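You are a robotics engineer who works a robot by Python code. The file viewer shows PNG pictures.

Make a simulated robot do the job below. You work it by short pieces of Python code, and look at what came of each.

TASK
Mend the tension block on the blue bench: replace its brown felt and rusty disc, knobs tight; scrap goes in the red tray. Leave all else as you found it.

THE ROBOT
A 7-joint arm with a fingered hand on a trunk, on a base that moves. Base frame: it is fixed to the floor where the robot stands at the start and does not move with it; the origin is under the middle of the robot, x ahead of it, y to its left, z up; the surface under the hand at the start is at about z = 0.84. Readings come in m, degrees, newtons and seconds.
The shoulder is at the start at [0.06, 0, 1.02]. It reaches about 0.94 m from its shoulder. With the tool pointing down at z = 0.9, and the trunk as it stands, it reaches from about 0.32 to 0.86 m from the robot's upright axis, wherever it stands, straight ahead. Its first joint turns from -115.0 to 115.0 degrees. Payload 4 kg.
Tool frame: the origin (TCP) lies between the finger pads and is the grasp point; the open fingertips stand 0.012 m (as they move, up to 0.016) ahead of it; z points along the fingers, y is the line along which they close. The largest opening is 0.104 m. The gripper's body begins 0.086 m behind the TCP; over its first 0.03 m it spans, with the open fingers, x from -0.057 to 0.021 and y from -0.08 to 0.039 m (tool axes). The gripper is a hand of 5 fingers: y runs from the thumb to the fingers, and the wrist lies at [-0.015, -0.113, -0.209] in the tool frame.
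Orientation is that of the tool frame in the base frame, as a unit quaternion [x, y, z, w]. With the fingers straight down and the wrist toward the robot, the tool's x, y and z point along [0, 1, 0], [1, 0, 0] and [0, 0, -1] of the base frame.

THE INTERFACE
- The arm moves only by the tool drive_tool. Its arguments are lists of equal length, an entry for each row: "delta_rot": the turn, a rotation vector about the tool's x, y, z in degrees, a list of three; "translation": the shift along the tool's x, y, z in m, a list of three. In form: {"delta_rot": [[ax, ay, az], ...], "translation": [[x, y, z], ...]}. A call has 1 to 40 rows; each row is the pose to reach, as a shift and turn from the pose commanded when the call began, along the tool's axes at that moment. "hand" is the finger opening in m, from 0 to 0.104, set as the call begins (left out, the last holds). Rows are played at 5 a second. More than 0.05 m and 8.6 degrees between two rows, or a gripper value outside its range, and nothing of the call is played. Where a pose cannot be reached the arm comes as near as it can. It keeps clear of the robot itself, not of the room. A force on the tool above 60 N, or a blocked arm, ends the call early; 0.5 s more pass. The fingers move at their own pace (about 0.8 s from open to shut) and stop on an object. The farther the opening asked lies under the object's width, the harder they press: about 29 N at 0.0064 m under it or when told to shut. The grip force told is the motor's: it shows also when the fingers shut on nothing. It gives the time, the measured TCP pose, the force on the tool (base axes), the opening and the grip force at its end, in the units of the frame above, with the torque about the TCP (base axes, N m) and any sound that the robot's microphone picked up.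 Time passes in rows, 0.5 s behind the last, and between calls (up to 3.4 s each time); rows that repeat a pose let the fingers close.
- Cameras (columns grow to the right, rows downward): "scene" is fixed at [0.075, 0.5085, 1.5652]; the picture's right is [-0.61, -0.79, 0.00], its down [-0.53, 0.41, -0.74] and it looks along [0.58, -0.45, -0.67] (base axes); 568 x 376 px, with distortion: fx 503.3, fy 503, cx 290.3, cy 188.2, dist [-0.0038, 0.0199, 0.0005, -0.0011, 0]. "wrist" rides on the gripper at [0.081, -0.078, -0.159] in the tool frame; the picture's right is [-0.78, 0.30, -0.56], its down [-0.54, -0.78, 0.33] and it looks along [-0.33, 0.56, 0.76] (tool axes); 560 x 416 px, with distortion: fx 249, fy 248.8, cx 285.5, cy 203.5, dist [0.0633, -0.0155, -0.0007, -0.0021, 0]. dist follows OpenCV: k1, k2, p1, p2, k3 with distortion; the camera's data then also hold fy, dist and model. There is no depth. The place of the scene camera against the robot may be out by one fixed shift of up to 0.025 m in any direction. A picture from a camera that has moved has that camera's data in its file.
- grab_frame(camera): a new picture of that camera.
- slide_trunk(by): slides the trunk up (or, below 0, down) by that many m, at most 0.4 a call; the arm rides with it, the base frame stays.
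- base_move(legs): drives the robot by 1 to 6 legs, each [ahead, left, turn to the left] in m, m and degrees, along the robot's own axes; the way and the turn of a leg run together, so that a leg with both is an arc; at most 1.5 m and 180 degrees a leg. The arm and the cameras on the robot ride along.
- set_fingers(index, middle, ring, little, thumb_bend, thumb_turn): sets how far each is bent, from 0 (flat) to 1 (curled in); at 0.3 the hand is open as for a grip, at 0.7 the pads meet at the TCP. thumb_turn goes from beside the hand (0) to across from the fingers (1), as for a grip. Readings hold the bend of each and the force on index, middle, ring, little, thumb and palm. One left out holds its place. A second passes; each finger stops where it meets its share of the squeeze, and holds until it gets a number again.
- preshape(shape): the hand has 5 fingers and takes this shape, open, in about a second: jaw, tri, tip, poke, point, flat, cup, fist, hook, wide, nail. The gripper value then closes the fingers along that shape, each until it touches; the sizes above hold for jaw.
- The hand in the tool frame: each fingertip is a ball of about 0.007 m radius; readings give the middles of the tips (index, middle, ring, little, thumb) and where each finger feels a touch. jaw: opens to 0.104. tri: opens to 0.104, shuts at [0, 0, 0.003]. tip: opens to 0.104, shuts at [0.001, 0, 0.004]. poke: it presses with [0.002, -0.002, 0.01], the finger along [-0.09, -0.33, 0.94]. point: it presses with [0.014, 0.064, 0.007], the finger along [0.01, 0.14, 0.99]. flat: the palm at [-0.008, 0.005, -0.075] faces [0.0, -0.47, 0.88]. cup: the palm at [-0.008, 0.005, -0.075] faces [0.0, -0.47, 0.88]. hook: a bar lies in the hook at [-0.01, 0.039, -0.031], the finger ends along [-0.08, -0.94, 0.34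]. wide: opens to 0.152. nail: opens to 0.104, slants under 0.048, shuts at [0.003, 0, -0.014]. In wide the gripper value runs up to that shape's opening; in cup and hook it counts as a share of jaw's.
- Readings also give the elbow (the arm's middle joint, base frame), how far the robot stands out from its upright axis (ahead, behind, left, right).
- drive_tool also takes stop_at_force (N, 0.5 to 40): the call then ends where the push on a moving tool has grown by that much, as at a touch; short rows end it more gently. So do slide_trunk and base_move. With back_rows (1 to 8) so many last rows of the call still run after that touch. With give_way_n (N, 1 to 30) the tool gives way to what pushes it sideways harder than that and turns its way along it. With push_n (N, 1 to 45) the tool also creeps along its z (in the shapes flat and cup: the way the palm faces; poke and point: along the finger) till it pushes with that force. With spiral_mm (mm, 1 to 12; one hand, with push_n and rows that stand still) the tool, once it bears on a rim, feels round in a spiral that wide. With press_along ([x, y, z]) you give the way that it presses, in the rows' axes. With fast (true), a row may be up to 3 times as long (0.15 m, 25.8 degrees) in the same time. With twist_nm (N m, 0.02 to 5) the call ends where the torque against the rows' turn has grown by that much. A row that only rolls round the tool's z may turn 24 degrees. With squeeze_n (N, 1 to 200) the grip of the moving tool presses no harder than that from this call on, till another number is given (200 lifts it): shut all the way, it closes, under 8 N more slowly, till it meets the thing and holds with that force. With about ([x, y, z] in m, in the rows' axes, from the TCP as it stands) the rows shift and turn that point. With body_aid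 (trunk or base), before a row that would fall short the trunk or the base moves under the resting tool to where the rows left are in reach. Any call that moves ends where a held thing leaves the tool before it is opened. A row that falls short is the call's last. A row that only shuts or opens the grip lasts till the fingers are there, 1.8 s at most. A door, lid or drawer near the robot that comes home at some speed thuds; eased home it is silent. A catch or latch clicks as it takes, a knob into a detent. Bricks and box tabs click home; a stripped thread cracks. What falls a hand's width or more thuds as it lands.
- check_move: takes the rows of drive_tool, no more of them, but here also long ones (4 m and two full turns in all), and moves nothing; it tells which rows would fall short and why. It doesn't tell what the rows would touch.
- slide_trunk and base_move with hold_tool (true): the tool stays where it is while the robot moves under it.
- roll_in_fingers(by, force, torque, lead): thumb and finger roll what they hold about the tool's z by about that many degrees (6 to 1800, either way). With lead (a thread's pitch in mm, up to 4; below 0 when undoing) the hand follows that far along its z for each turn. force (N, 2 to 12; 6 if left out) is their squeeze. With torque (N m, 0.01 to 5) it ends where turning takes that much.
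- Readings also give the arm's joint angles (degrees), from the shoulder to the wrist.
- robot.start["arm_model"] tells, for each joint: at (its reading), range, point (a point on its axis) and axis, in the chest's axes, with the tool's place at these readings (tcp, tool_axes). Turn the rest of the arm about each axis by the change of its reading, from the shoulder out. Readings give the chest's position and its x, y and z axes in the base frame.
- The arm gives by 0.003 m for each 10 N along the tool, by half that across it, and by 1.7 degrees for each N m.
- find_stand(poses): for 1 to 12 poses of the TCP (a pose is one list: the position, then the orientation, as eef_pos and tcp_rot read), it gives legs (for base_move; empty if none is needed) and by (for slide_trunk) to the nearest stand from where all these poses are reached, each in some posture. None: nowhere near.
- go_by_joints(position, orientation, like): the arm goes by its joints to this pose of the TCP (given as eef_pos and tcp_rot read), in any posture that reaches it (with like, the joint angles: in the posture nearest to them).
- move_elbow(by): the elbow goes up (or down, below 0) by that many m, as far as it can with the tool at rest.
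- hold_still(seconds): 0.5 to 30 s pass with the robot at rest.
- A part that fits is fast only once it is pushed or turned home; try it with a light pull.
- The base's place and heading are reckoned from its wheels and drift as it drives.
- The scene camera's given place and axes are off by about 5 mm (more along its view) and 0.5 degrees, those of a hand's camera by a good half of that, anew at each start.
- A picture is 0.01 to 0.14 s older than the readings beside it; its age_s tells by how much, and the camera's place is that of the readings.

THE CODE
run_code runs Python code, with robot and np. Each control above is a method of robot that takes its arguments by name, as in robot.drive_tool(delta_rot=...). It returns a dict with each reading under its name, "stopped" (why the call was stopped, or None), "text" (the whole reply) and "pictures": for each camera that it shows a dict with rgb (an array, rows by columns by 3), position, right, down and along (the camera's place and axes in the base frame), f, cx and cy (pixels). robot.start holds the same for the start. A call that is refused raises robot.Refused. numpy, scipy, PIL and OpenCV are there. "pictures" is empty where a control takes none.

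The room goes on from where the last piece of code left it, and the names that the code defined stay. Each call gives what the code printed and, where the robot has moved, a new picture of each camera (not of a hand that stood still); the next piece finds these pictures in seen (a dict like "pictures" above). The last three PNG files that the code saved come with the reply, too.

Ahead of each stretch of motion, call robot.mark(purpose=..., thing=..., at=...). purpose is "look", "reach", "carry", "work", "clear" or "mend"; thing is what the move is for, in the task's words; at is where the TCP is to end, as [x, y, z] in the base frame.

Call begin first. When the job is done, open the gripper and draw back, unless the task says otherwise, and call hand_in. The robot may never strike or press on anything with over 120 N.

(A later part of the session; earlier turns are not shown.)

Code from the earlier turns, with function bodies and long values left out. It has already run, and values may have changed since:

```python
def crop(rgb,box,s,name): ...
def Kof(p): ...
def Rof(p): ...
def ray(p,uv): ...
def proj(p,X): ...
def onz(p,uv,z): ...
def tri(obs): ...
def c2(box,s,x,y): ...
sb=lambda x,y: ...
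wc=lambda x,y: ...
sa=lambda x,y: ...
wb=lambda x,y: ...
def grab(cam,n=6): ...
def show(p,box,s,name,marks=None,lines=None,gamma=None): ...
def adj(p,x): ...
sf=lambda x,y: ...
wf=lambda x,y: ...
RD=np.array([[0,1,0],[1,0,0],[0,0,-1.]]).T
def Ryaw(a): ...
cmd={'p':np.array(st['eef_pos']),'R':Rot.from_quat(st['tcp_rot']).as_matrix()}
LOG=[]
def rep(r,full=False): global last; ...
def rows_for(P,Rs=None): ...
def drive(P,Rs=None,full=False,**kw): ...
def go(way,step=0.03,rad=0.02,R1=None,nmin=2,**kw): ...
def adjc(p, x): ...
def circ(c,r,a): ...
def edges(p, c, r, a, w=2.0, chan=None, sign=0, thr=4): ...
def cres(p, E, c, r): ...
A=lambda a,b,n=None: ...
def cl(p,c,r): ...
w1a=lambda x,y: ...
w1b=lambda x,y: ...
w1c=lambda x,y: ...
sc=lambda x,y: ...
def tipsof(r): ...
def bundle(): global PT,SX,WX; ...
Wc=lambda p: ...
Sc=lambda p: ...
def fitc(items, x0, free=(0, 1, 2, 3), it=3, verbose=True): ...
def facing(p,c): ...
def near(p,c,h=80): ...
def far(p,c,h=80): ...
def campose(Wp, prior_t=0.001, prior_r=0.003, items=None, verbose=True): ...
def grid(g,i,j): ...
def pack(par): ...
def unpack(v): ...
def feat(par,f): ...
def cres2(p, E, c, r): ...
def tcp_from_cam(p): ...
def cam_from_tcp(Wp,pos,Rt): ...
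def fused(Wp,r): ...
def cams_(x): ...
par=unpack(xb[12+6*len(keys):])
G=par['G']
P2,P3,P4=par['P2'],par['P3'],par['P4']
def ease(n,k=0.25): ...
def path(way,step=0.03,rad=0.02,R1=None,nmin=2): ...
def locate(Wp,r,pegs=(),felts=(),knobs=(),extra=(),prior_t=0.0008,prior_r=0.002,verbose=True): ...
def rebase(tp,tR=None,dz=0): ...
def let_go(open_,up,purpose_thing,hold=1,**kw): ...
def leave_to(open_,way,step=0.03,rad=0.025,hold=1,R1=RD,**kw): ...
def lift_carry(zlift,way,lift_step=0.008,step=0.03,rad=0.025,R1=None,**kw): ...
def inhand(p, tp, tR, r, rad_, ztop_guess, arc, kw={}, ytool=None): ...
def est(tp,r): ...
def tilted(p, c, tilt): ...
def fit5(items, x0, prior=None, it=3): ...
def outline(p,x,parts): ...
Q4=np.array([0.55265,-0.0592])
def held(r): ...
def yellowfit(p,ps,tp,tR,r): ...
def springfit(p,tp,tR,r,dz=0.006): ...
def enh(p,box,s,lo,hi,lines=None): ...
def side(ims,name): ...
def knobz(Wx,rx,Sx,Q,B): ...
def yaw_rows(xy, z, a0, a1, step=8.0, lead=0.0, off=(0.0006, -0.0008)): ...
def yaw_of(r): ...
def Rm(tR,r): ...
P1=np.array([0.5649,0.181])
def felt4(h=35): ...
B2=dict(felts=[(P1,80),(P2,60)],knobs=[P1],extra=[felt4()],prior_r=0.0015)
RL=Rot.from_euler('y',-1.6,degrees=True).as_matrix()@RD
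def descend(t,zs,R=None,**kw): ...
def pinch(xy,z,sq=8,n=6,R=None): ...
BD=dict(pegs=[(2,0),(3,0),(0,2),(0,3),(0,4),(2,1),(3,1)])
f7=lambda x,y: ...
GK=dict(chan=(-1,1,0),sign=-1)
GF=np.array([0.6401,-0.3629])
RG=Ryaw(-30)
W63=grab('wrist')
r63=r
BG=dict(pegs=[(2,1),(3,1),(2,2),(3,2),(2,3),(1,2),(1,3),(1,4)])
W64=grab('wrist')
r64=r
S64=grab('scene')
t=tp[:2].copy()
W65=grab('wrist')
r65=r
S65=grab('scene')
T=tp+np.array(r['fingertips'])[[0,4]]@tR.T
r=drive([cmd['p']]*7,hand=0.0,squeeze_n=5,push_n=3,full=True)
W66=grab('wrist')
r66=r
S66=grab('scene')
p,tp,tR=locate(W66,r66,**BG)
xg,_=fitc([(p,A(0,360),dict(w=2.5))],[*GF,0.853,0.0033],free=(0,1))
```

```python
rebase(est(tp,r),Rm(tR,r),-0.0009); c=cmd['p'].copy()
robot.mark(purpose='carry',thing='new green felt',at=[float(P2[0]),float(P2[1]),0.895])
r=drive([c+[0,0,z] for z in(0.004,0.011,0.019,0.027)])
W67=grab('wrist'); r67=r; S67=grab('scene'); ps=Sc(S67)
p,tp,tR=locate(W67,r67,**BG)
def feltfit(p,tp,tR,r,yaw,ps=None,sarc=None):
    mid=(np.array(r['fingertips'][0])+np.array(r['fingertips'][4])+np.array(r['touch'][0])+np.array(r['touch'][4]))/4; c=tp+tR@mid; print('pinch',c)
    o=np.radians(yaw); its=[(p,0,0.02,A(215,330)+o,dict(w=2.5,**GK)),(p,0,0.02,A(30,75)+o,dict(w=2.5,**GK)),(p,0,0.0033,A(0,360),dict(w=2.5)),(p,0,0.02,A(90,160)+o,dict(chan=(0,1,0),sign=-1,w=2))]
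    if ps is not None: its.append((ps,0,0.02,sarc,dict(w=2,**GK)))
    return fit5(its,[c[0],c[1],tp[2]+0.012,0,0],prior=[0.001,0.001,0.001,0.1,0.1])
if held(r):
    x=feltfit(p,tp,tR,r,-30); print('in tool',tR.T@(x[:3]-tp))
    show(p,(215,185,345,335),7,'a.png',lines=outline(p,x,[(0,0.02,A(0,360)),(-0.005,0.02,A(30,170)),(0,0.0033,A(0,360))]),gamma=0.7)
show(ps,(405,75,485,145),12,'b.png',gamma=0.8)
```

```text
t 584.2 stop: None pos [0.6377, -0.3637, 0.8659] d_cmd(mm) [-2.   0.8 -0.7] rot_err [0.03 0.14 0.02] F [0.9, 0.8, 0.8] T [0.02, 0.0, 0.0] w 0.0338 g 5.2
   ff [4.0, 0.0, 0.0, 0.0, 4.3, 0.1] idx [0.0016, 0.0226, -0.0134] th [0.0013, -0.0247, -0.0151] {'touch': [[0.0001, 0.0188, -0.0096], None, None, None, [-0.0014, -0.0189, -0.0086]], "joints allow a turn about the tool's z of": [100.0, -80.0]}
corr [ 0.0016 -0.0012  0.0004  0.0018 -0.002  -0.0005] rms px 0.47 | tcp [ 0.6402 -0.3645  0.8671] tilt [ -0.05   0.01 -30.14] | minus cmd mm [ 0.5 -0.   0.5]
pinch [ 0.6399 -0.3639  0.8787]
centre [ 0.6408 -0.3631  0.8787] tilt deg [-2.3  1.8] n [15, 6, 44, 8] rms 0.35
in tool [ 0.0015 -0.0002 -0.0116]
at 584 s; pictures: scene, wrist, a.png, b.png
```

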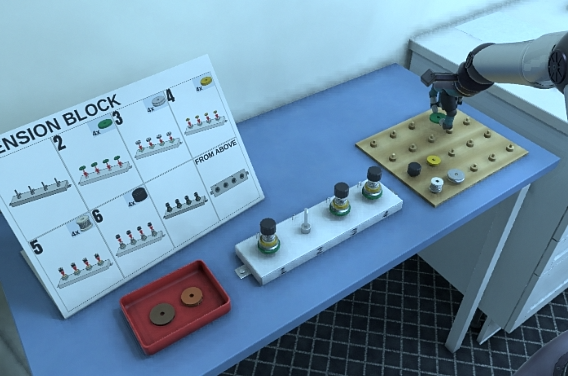

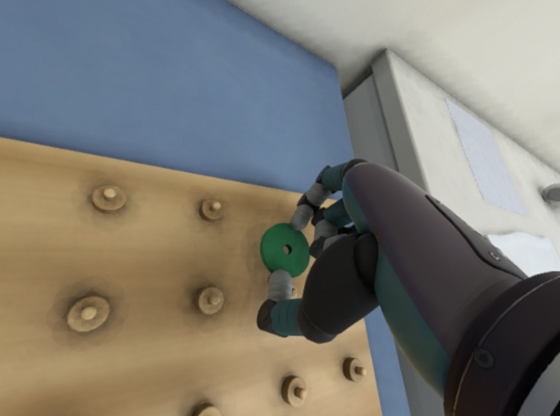

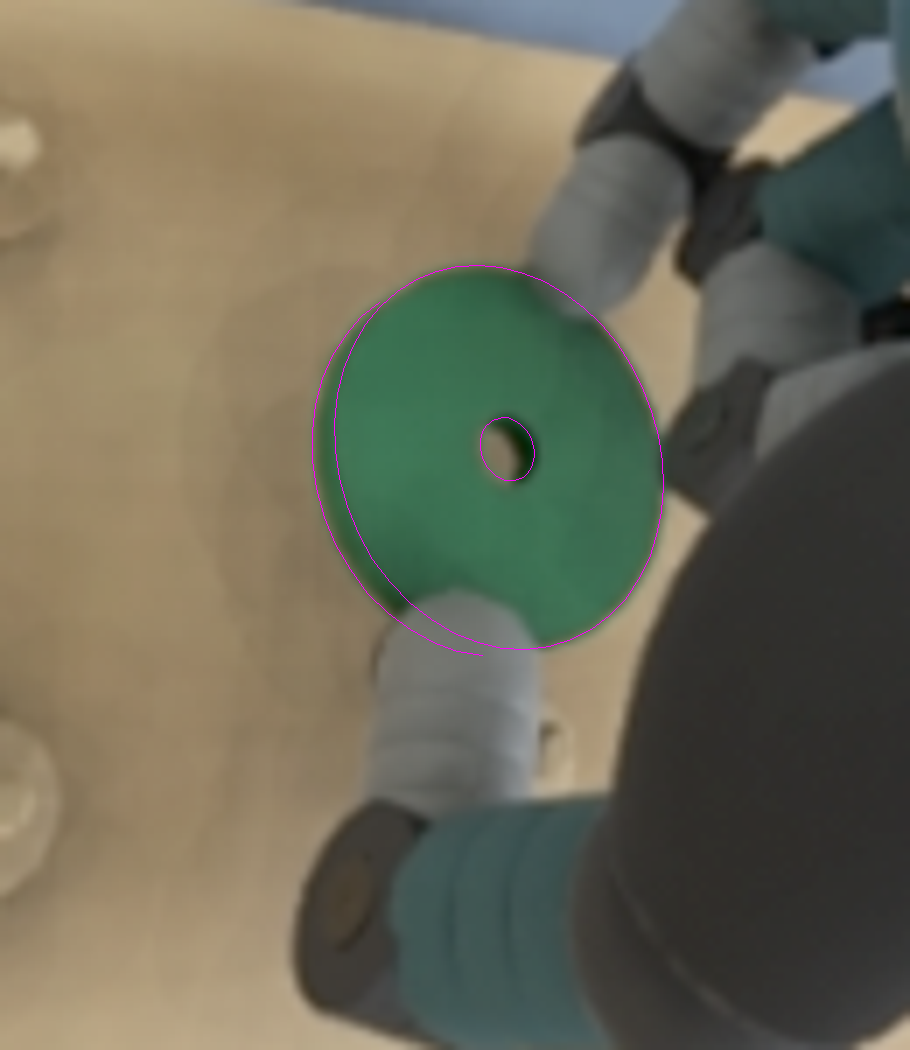

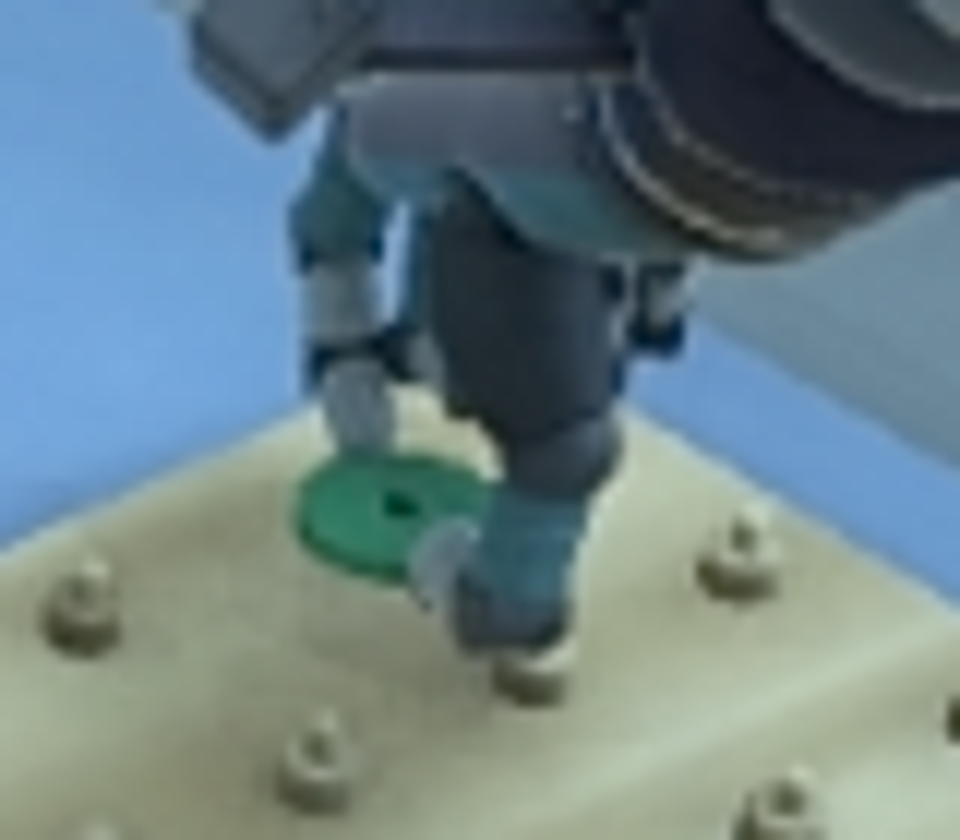

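```python
import inspect
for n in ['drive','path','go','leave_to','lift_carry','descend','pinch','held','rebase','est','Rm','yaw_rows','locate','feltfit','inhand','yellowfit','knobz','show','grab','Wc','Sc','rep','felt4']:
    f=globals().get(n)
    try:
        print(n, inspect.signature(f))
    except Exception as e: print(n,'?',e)
print(cmd)
print(B2); print(BG)
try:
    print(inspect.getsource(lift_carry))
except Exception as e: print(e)
print(list(r67.keys()))
from PIL import Image
w=robot.grab_frame(camera='wrist'); s=robot.grab_frame(camera='scene')
Image.fromarray(w['pictures']['wrist']['rgb']).resize((1120,832),Image.LANCZOS).save('w.png')
Image.fromarray(s['pictures']['scene']['rgb']).resize((1136,752),Image.LANCZOS).save('s.png')
```

```text
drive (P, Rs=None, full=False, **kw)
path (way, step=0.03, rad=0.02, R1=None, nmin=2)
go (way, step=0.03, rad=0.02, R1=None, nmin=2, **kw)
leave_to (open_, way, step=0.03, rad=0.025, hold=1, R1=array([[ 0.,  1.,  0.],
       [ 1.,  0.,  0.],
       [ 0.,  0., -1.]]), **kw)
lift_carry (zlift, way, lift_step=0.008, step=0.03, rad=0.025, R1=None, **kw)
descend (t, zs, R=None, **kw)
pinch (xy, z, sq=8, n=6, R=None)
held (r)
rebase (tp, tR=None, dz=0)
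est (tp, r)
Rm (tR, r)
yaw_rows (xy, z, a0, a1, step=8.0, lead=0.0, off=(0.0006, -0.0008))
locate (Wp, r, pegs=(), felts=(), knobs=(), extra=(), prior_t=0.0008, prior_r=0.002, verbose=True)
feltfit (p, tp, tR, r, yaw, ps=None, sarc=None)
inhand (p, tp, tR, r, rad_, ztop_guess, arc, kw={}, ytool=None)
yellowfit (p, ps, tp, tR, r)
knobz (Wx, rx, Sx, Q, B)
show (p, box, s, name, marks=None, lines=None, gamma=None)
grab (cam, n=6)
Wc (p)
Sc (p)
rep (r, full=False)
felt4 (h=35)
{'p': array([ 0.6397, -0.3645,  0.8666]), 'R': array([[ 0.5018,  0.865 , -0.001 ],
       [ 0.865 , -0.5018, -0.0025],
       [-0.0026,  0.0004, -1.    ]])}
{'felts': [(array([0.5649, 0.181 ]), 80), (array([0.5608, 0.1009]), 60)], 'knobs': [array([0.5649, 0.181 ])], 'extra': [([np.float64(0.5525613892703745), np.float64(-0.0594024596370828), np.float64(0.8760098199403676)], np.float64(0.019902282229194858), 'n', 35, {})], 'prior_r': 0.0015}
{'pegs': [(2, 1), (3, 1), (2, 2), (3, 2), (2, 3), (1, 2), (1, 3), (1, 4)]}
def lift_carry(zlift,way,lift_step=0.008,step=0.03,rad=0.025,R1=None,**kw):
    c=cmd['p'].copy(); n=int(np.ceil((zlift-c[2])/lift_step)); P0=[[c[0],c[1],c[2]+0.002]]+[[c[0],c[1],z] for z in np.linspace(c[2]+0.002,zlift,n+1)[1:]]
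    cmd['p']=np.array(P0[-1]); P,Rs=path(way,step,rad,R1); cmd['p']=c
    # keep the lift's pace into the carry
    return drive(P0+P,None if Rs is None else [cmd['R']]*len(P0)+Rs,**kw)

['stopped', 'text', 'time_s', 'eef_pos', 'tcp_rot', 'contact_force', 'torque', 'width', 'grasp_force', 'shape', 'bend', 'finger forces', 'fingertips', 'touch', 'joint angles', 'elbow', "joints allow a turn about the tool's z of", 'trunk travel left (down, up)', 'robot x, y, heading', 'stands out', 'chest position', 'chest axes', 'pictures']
at 584 s; pictures: w.png, s.png
```

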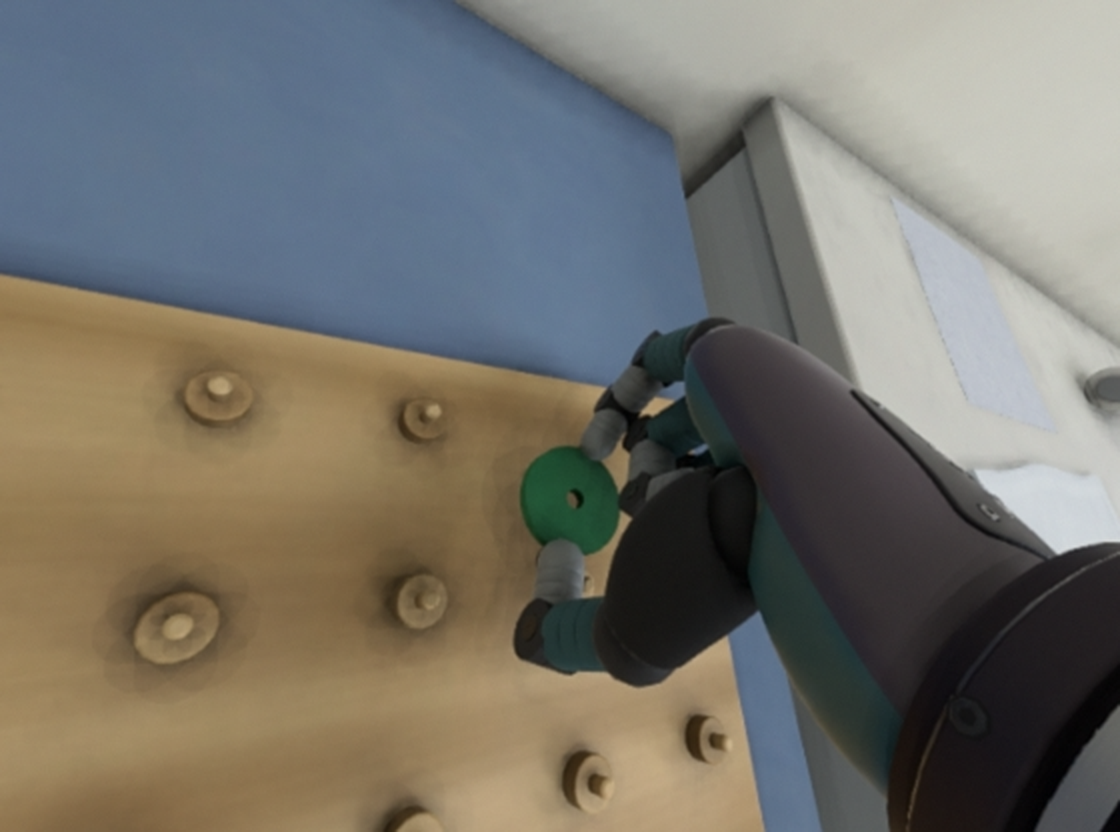

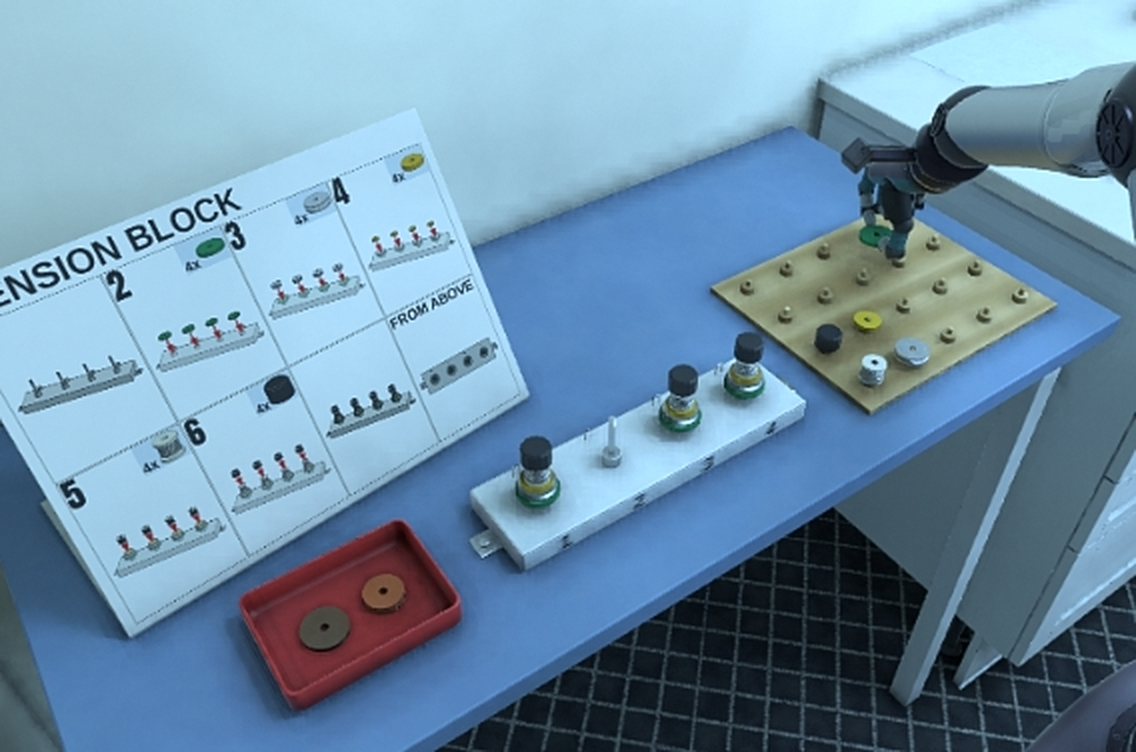

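```python
print(P1,P2,P3,P4,Q4, par)
print(r67['text'])
print(RL, Ryaw(0))
```

```text
[0.5649 0.181 ] [0.5608 0.1009] [0.5567 0.0209] [ 0.5526 -0.0594] [ 0.5526 -0.0592] {'G': array([ 0.4955, -0.1874, -0.0511,  0.0623,  0.0604]), 'zc': np.float64(0.8557774223466035), 'rc': np.float64(0.007442951086704801), 'P2': array([0.5608, 0.1009]), 'P3': array([0.5567, 0.0209]), 'P4': array([ 0.5526, -0.0594]), 'zf': np.float64(0.8760098199403676), 'rf': np.float64(0.019902282229194858), 'zk': np.float64(0.9309430282648531), 'rk': np.float64(0.013365874786226231)}
time_s: 584.2
eef_pos: [0.6377, -0.3637, 0.8659]
tcp_rot: [0.866, 0.499, -0.002, 0.0]
contact_force: [0.9, 0.8, 0.8]
torque: [0.02, 0.0, 0.0]
width: 0.0338
grasp_force: 5.2
shape: nail
bend: [0.7, 1.0, 1.0, 1.0, 0.49, 1.0]
finger forces: [4.0, 0.0, 0.0, 0.0, 4.3, 0.1]
fingertips: [[0.0016, 0.0226, -0.0134], [-0.0092, -0.0033, -0.0574], [-0.0254, -0.0065, -0.0645], [-0.0362, -0.0062, -0.0689], [0.0013, -0.0247, -0.0151]]
touch: [[0.0001, 0.0188, -0.0096], -, -, -, [-0.0014, -0.0189, -0.0086]]
joint angles: [29.3, 49.0, -8.3, 70.3, 18.3, 24.9, -16.7]
elbow: [0.289, -0.1317, 1.2477]
joints allow a turn about the tool's z of: [100.0, -80.0]
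trunk travel left (down, up): [-0.596, 0.394]
robot x, y, heading: [-0.0011, 0.0012, 0.1]
stands out: [0.7, 0.276, 0.276, 0.429]
chest position: [0.0015, -0.0004, 1.0164]
chest axes: [[1.0, 0.0, -0.0018], [0.0, 1.0, 0.0005], [0.0018, -0.0005, 1.0]]
[[ 0.      0.9996  0.0279]
 [ 1.      0.      0.    ]
 [ 0.      0.0279 -0.9996]] [[ 0.  1.  0.]
 [ 1.  0.  0.]
 [ 0.  0. -1.]]
at 584 s; pictures: none, as the robot has not moved
```

```python
print([ (l['time_s'],l['width']) for l in LOG[-8:]])
robot.mark(purpose='carry',thing='new green felt',at=[0.561,0.0995,0.895])
r=go([[0.6397,-0.3645,0.90],[0.632,-0.33,0.962],[0.5625,0.097,0.962],[0.5625,0.097,0.927]],step=0.03,rad=0.035,R1=RD)
W68=grab('wrist'); S68=grab('scene'); r68=r
B2f=dict(felts=[(P1,80)],knobs=[P1],extra=[felt4()],prior_r=0.0015)
p,tp,tR=locate(W68,r,**B2f)
x=feltfit(p,tp,tR,r,0)
print('in tool',tR.T@(x[:3]-tp), 'vs P2 mm',(x[:2]-P2)*1e3)
show(p,(215,185,335,305),7,'w.png',lines=outline(p,x,[(0,0.02,A(0,360)),(0,0.0033,A(0,360))])+[proj(p,circ([*P2,0.9218],0.003,A(0,360))),proj(p,circ([*P2,0.876],0.003,A(0,360)))])
s=Sc(S68)
show(s,(270,165,350,245),10,'s.png',lines=outline(s,x,[(0,0.02,A(0,360))])+[proj(s,circ([*P2,0.9218],0.003,A(0,360)))])
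```

```text
[(566.8, 0.0338), (574.9, 0.0523), (575.8, 0.0965), (577.5, 0.0483), (579.1, 0.0474), (580.6, 0.0472), (582.8, 0.034), (584.2, 0.0338)]
t 590.9 stop: None pos [0.5594, 0.0978, 0.9271] d_cmd(mm) [-3.1  0.8  0.1] rot_err [-0.08  0.08  0.24] F [0.1, 0.3, -0.2] T [0.0, 0.0, 0.0] w 0.0337 g 5.4
   ff [3.9, 0.0, 0.1, 0.0, 4.2, 0.0] idx [0.0016, 0.0226, -0.0134] th [0.0013, -0.0247, -0.0151] {'touch': [[0.0002, 0.0199, -0.0098], None, None, None, [-0.0002, -0.019, -0.0092]], "joints allow a turn about the tool's z of": [170.0, -200.0]}
corr [ 0.0002  0.0005  0.0004  0.0006  0.0001 -0.0002] rms px 0.32 | tcp [0.5595 0.0986 0.927 ] tilt [0.06 0.07 0.23] | minus cmd mm [-3.   1.6 -0. ]
pinch [0.5592 0.0993 0.9388]
centre [0.5577 0.1013 0.9371] tilt deg [-14.8  -8.8] n [11, 6, 26, 1] rms 0.51
in tool [ 0.0027 -0.0018 -0.0101] vs P2 mm [-3.1144  0.3273]
at 591 s; pictures: scene, wrist, w.png, s.png
```

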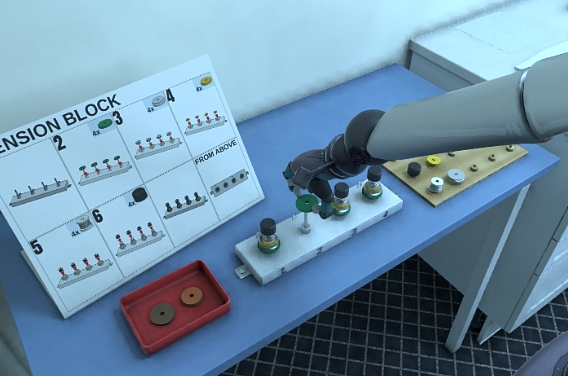

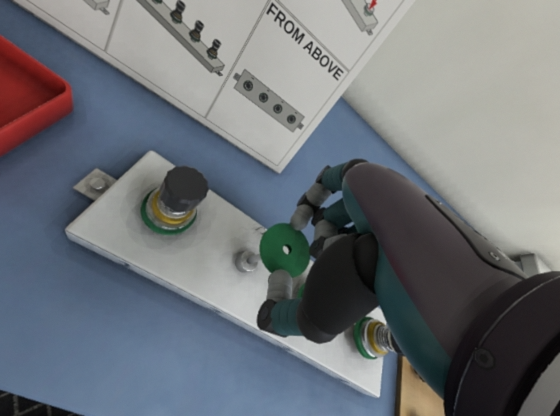

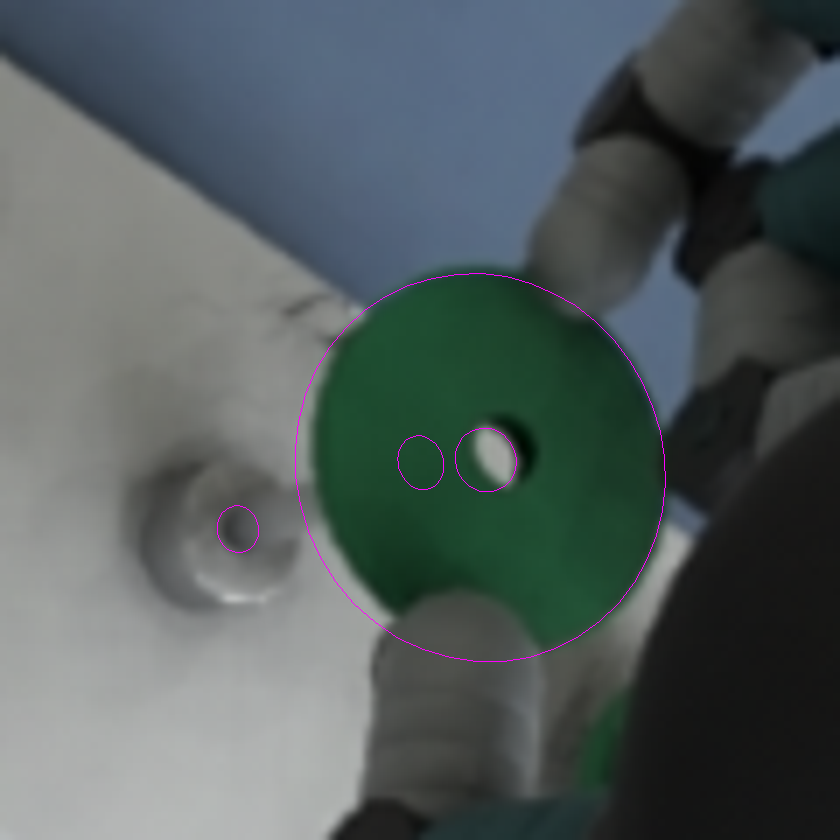

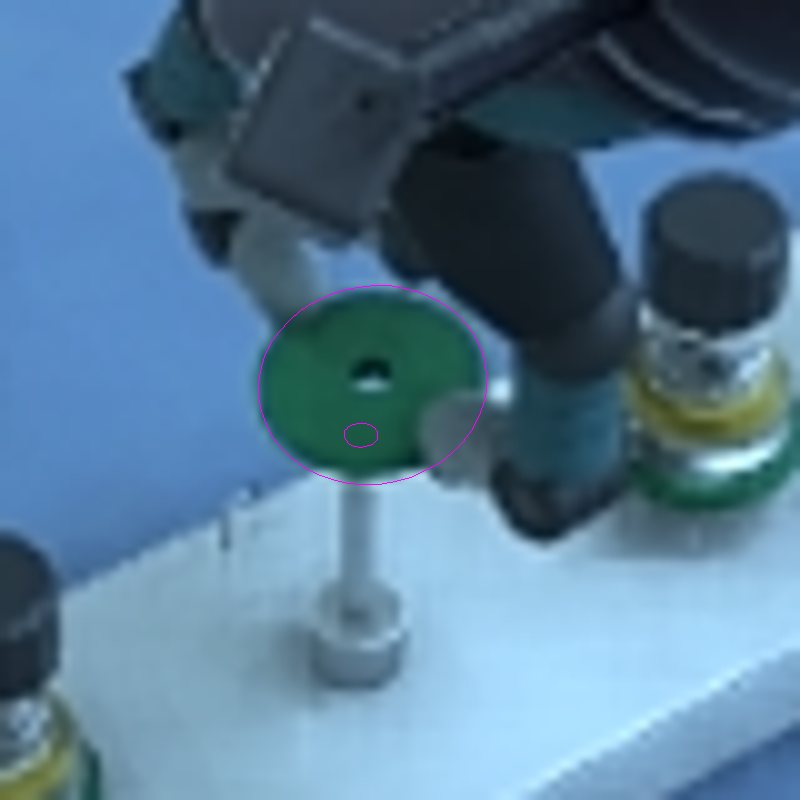

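```python
print(GK)
c0=tp+tR@np.array([0.0015,-0.0002,-0.0116]); print(c0)
its=[(p,0,0.0033,A(0,360),dict(w=1.5))]
x0=np.array([*c0,0,0])
parts=[(0,0.02,A(0,360)),(0,0.0033,A(0,360)),(-0.005,0.02,A(60,170)),(-0.005,0.0033,A(0,360))]
show(p,(245,210,325,290),11,'w.png',lines=outline(p,x0,parts),gamma=0.6)
show(s,(287,185,327,225),20,'s.png',lines=outline(s,x0,parts)+[proj(s,circ([*P2,0.9218],0.003,A(0,360)))],gamma=0.7)
show(Wc(W67),(245,210,325,290),11,'w0.png',gamma=0.6)
```

```text
{'chan': (-1, 1, 0), 'sign': -1}
[0.5593 0.1    0.9386]
at 591 s; pictures: w.png, s.png, w0.png
```

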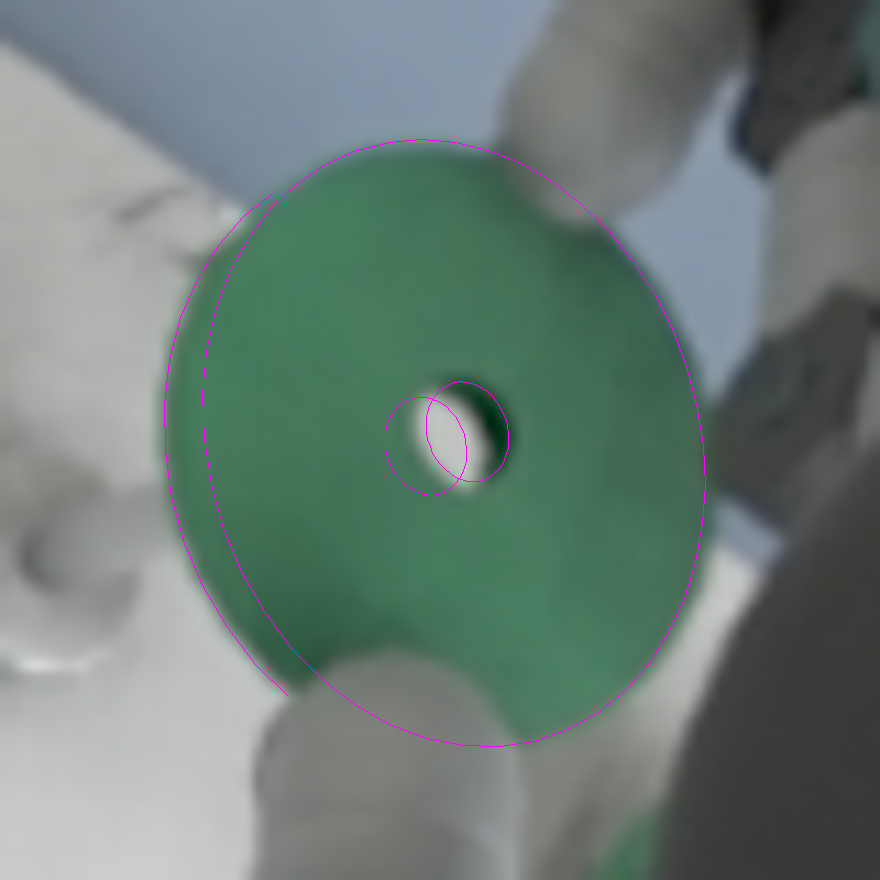

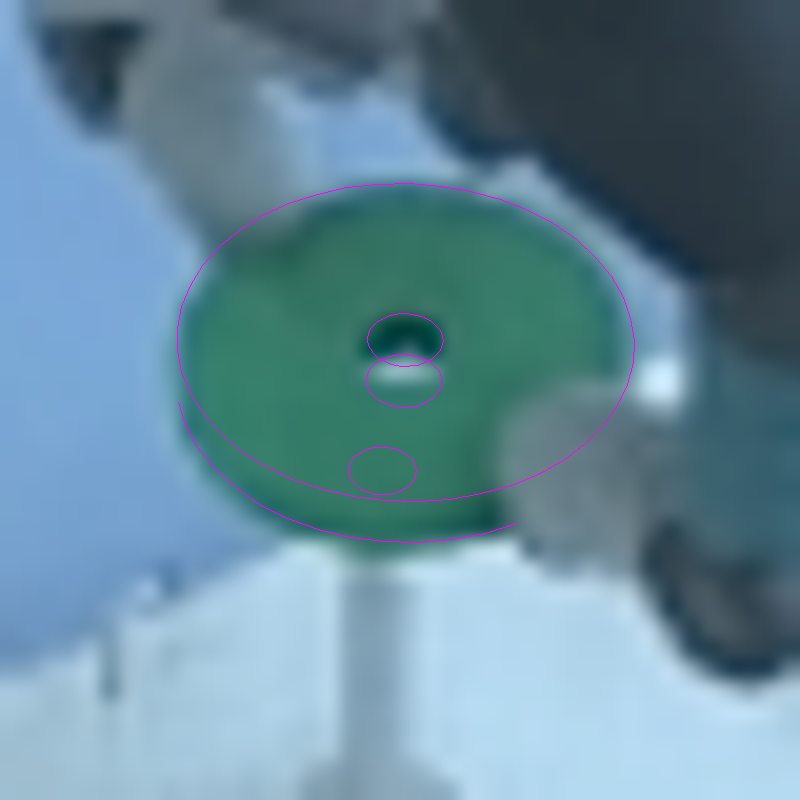

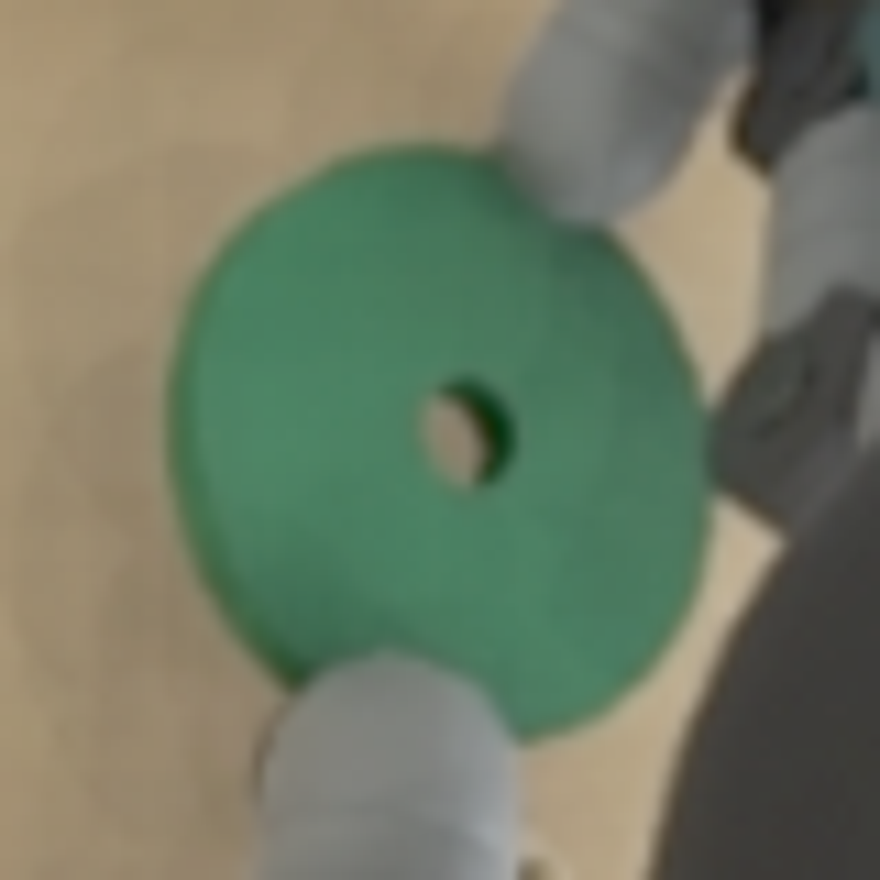

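```python
off=np.array([0.5595,0.1002])-tp[:2]
rebase(est(tp,r),Rm(tR,r))
t=P2-off; print(t)
r=descend(t,[0.924,0.9205,0.9175,0.9155,0.914,0.9125,0.911],R=RD,stop_at_force=4)
W69=grab('wrist'); S69=grab('scene'); r69=r
p,tp,tR=locate(W69,r,**B2f)
c0=tp+tR@np.array([0.0015,-0.0002,-0.0116]); print(c0,(c0[:2]-P2)*1e3); x0=np.array([*c0,0,0]); s=Sc(S69)
show(p,(245,210,325,290),11,'w.png',lines=outline(p,x0,parts)+[proj(p,circ([*P2,0.9218],0.003,A(0,360)))],gamma=0.6)
show(s,(287,190,327,230),20,'s.png',lines=outline(s,x0,parts[::2]),gamma=0.7)
```

```text
[0.5608 0.0993]
t 592.7 stop: None pos [0.5586, 0.0989, 0.9121] d_cmd(mm) [-2.2 -0.4  1.1] rot_err [0.   0.   0.24] F [-0.4, -0.3, 0.5] T [0.01, 0.02, -0.02] w 0.0337 g 4.9
   ff [4.1, 0.0, 0.1, 0.1, 4.0, 0.0] idx [0.0016, 0.0226, -0.0134] th [0.0013, -0.0247, -0.0151] {'touch': [[-0.0001, 0.0188, -0.0104], None, None, None, [-0.0013, -0.0185, -0.009]], "joints allow a turn about the tool's z of": [170.0, -200.0]}
corr [ 0.0004  0.0004 -0.0003  0.0005 -0.0002 -0.0004] rms px 0.36 | tcp [0.5603 0.0994 0.9111] tilt [0.06 0.   0.22] | minus cmd mm [-0.5  0.   0.1]
[0.5601 0.1008 0.9227] [-0.7372 -0.1037]
at 593 s; pictures: scene, wrist, w.png, s.png
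```

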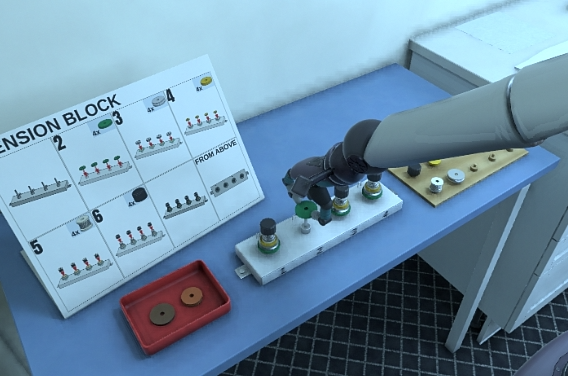

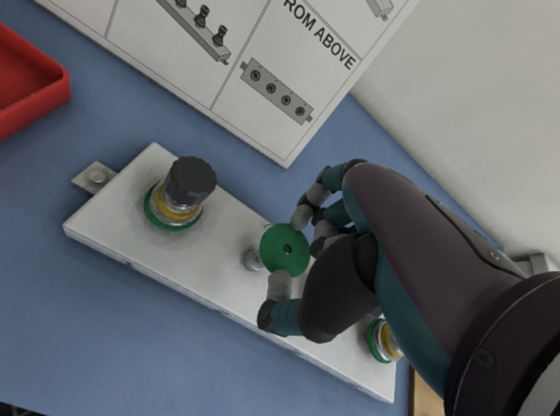

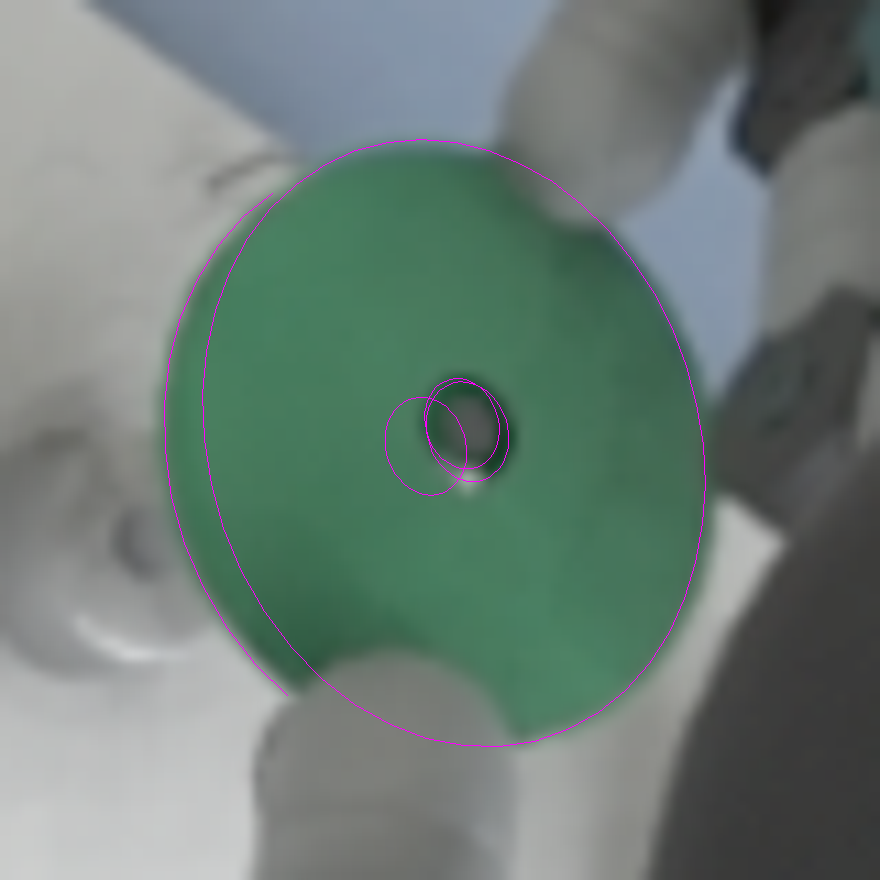

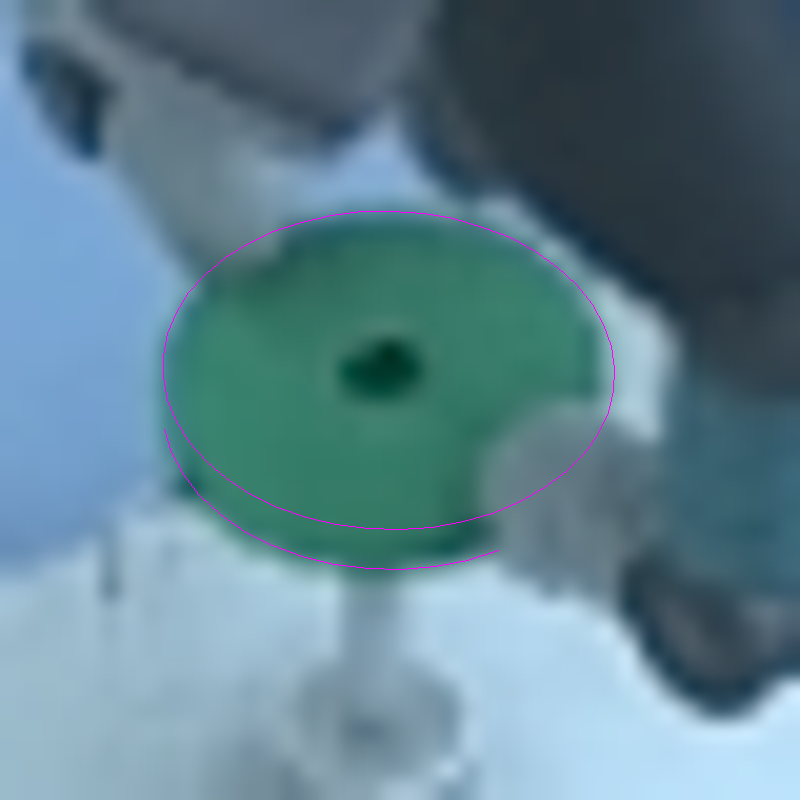

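```python
t=t+np.array([0.0005,0.0001])
r=descend(t,[0.908,0.904,0.900,0.897,0.8955],R=RD,stop_at_force=4)
if not r['stopped']:
    robot.mark(purpose='clear',thing='new green felt',at=[*t,0.8955])
    r=drive([cmd['p'].copy()]*3,[RD]*3,hand=0.045)
W70=grab('wrist'); S70=grab('scene'); r70=r
p,tp,tR=locate(W70,r,**B2f); s=Sc(S70)
x0=np.array([*P2,0.881,0,0])
show(p,(215,205,315,305),9,'w.png',lines=outline(p,x0,parts[::2])+[proj(p,circ([*P2,0.9218],0.003,A(0,360)))],gamma=0.6)
show(s,(280,195,340,250),14,'s.png',lines=outline(s,x0,parts[::2]),gamma=0.7)
```

```text
t 594.1 stop: None pos [0.5605, 0.0982, 0.8966] d_cmd(mm) [-0.8 -1.2  1.1] rot_err [-0.08  0.08  0.24] F [-0.1, 0.3, -1.0] T [-0.01, -0.04, 0.02] w 0.0337 g 4.9
   ff [4.2, 0.1, 0.0, 0.0, 4.1, 0.0] idx [0.0016, 0.0226, -0.0134] th [0.0022, -0.0244, -0.0145] {'touch': [[0.0006, 0.019, -0.0097], None, None, None, [-0.0015, -0.0193, -0.0086]], "joints allow a turn about the tool's z of": [180.0, -200.0]}
t 595.8 stop: None pos [0.5606, 0.0982, 0.8967] d_cmd(mm) [-0.7 -1.2  1.2] rot_err [0.   0.   0.24] F [0.3, 0.4, 1.6] T [0.03, 0.0, -0.03] w 0.0446 g 0.1
   ff [0.1, 0.1, 0.0, 0.1, 0.1, 0.0] idx [0.0006, 0.0305, -0.0137] th [0.0012, -0.0302, -0.0143] {'mean force': [-0.04, 0.27, 0.0], "joints allow a turn about the tool's z of": [180.0, -200.0]}
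corr [-0.      0.0007 -0.0002 -0.0004 -0.0003 -0.0001] rms px 0.44 | tcp [0.5608 0.0987 0.8961] tilt [0.03 0.   0.23] | minus cmd mm [-0.5 -0.7  0.6]
at 596 s; pictures: scene, wrist, w.png, s.png
```

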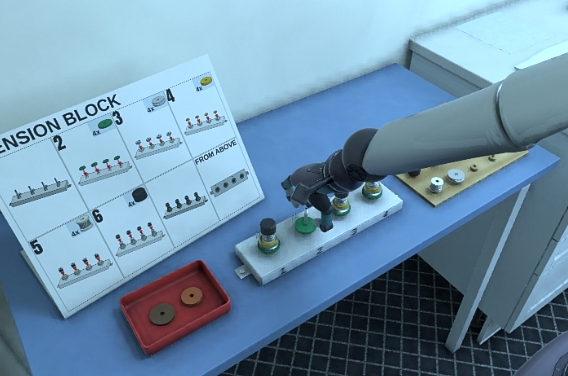

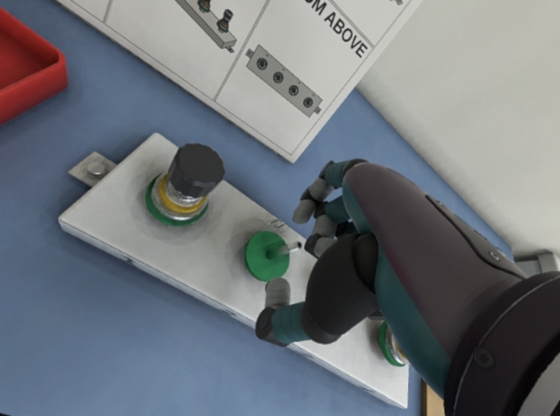

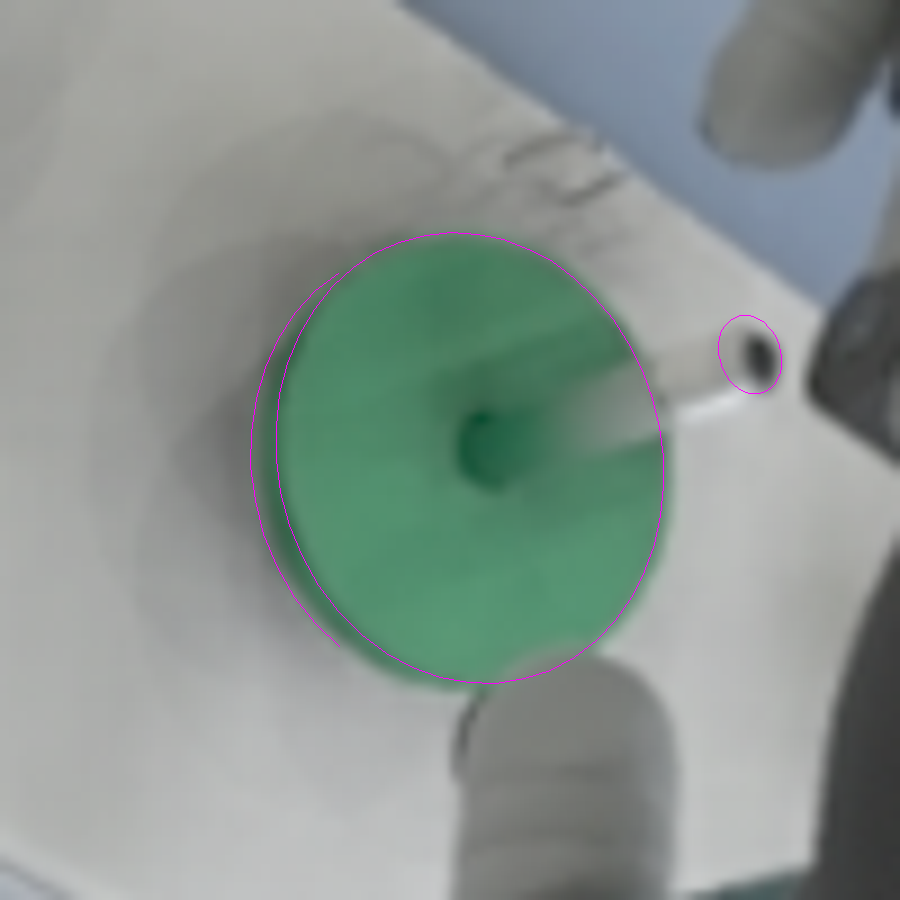

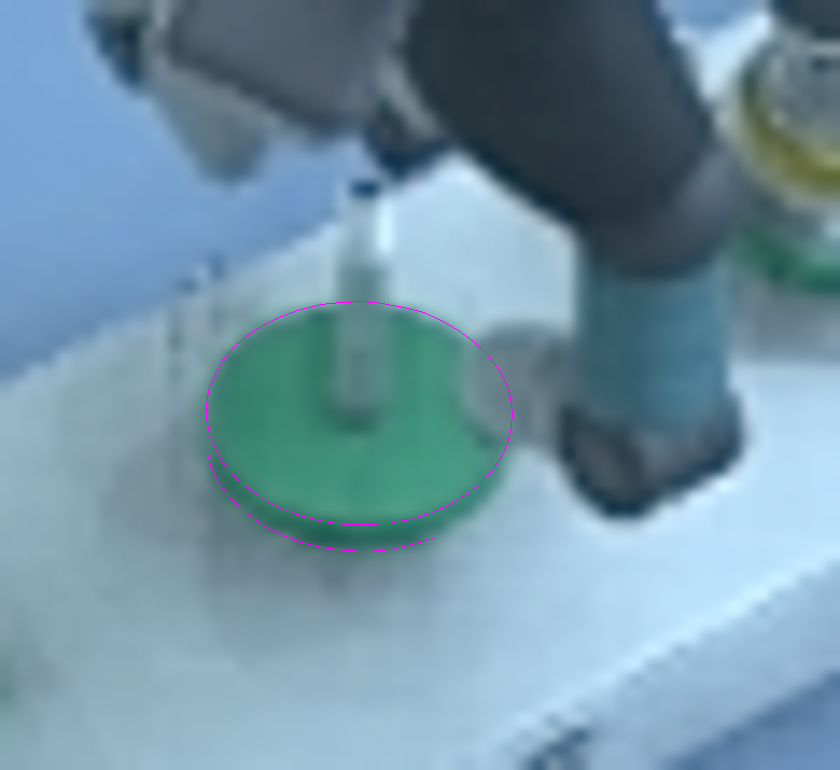

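```python
PD=grid(G,0,1); 
rebase(est(tp,r),Rm(tR,r))
robot.mark(purpose='reach',thing='bright disc of post 2',at=[PD[0]+0.0008,PD[1]-0.0005,0.865])
c=cmd['p']
r=go([[c[0],c[1],0.955],[0.505,-0.19,0.955],[PD[0]-0.001,PD[1]+0.002,0.925],[PD[0]-0.001,PD[1]+0.002,0.893]],step=0.03,rad=0.03,R1=RL)
r=rep(robot.preshape(shape='tip'))
W71=grab('wrist'); S71=grab('scene'); r71=r
p,tp,tR=locate(W71,r,**BD); s=Sc(S71)
x0=np.array([*PD,0.8648,0,0]); dparts=[(0,0.0172,A(0,360)),(-0.009,0.0172,A(60,170)),(0,0.0033,A(0,360))]
show(p,(205,205,305,305),9,'w.png',lines=outline(p,x0,dparts))
```

```text
t 601.2 stop: None pos [0.4903, -0.2466, 0.8912] d_cmd(mm) [-1.1 -0.9 -1.8] rot_err [-0.08  0.06 -0.16] F [0.4, 0.3, -1.2] T [0.02, 0.02, 0.02] w 0.0446 g 0.0
   ff [0.1, 0.1, 0.1, 0.0, 0.0, 0.0] idx [0.0006, 0.0305, -0.0137] th [0.0012, -0.0302, -0.0143] {"joints allow a turn about the tool's z of": [220.0, -170.0]}
t 602.1 stop: None pos [0.4905, -0.2456, 0.8917] d_cmd(mm) [-0.9  0.1 -1.3] rot_err [-0.08  0.06 -0.16] F [-0.4, 0.4, 0.4] T [0.05, 0.01, -0.01] w 0.093 g 0.2
   ff [0.0, 0.0, 0.0, 0.0, 0.0, 0.0] idx [-0.0002, 0.057, 0.0027] th [0.001, -0.0579, 0.0022] {}
corr [ 0.0002 -0.0005  0.0005  0.0007 -0.0008 -0.0004] rms px 0.14 | tcp [ 0.491  -0.2467  0.8917] tilt [-0.03 -1.6  -0.16] | minus cmd mm [-0.4 -1.  -1.3]
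at 602 s; pictures: scene, wrist, w.png
```

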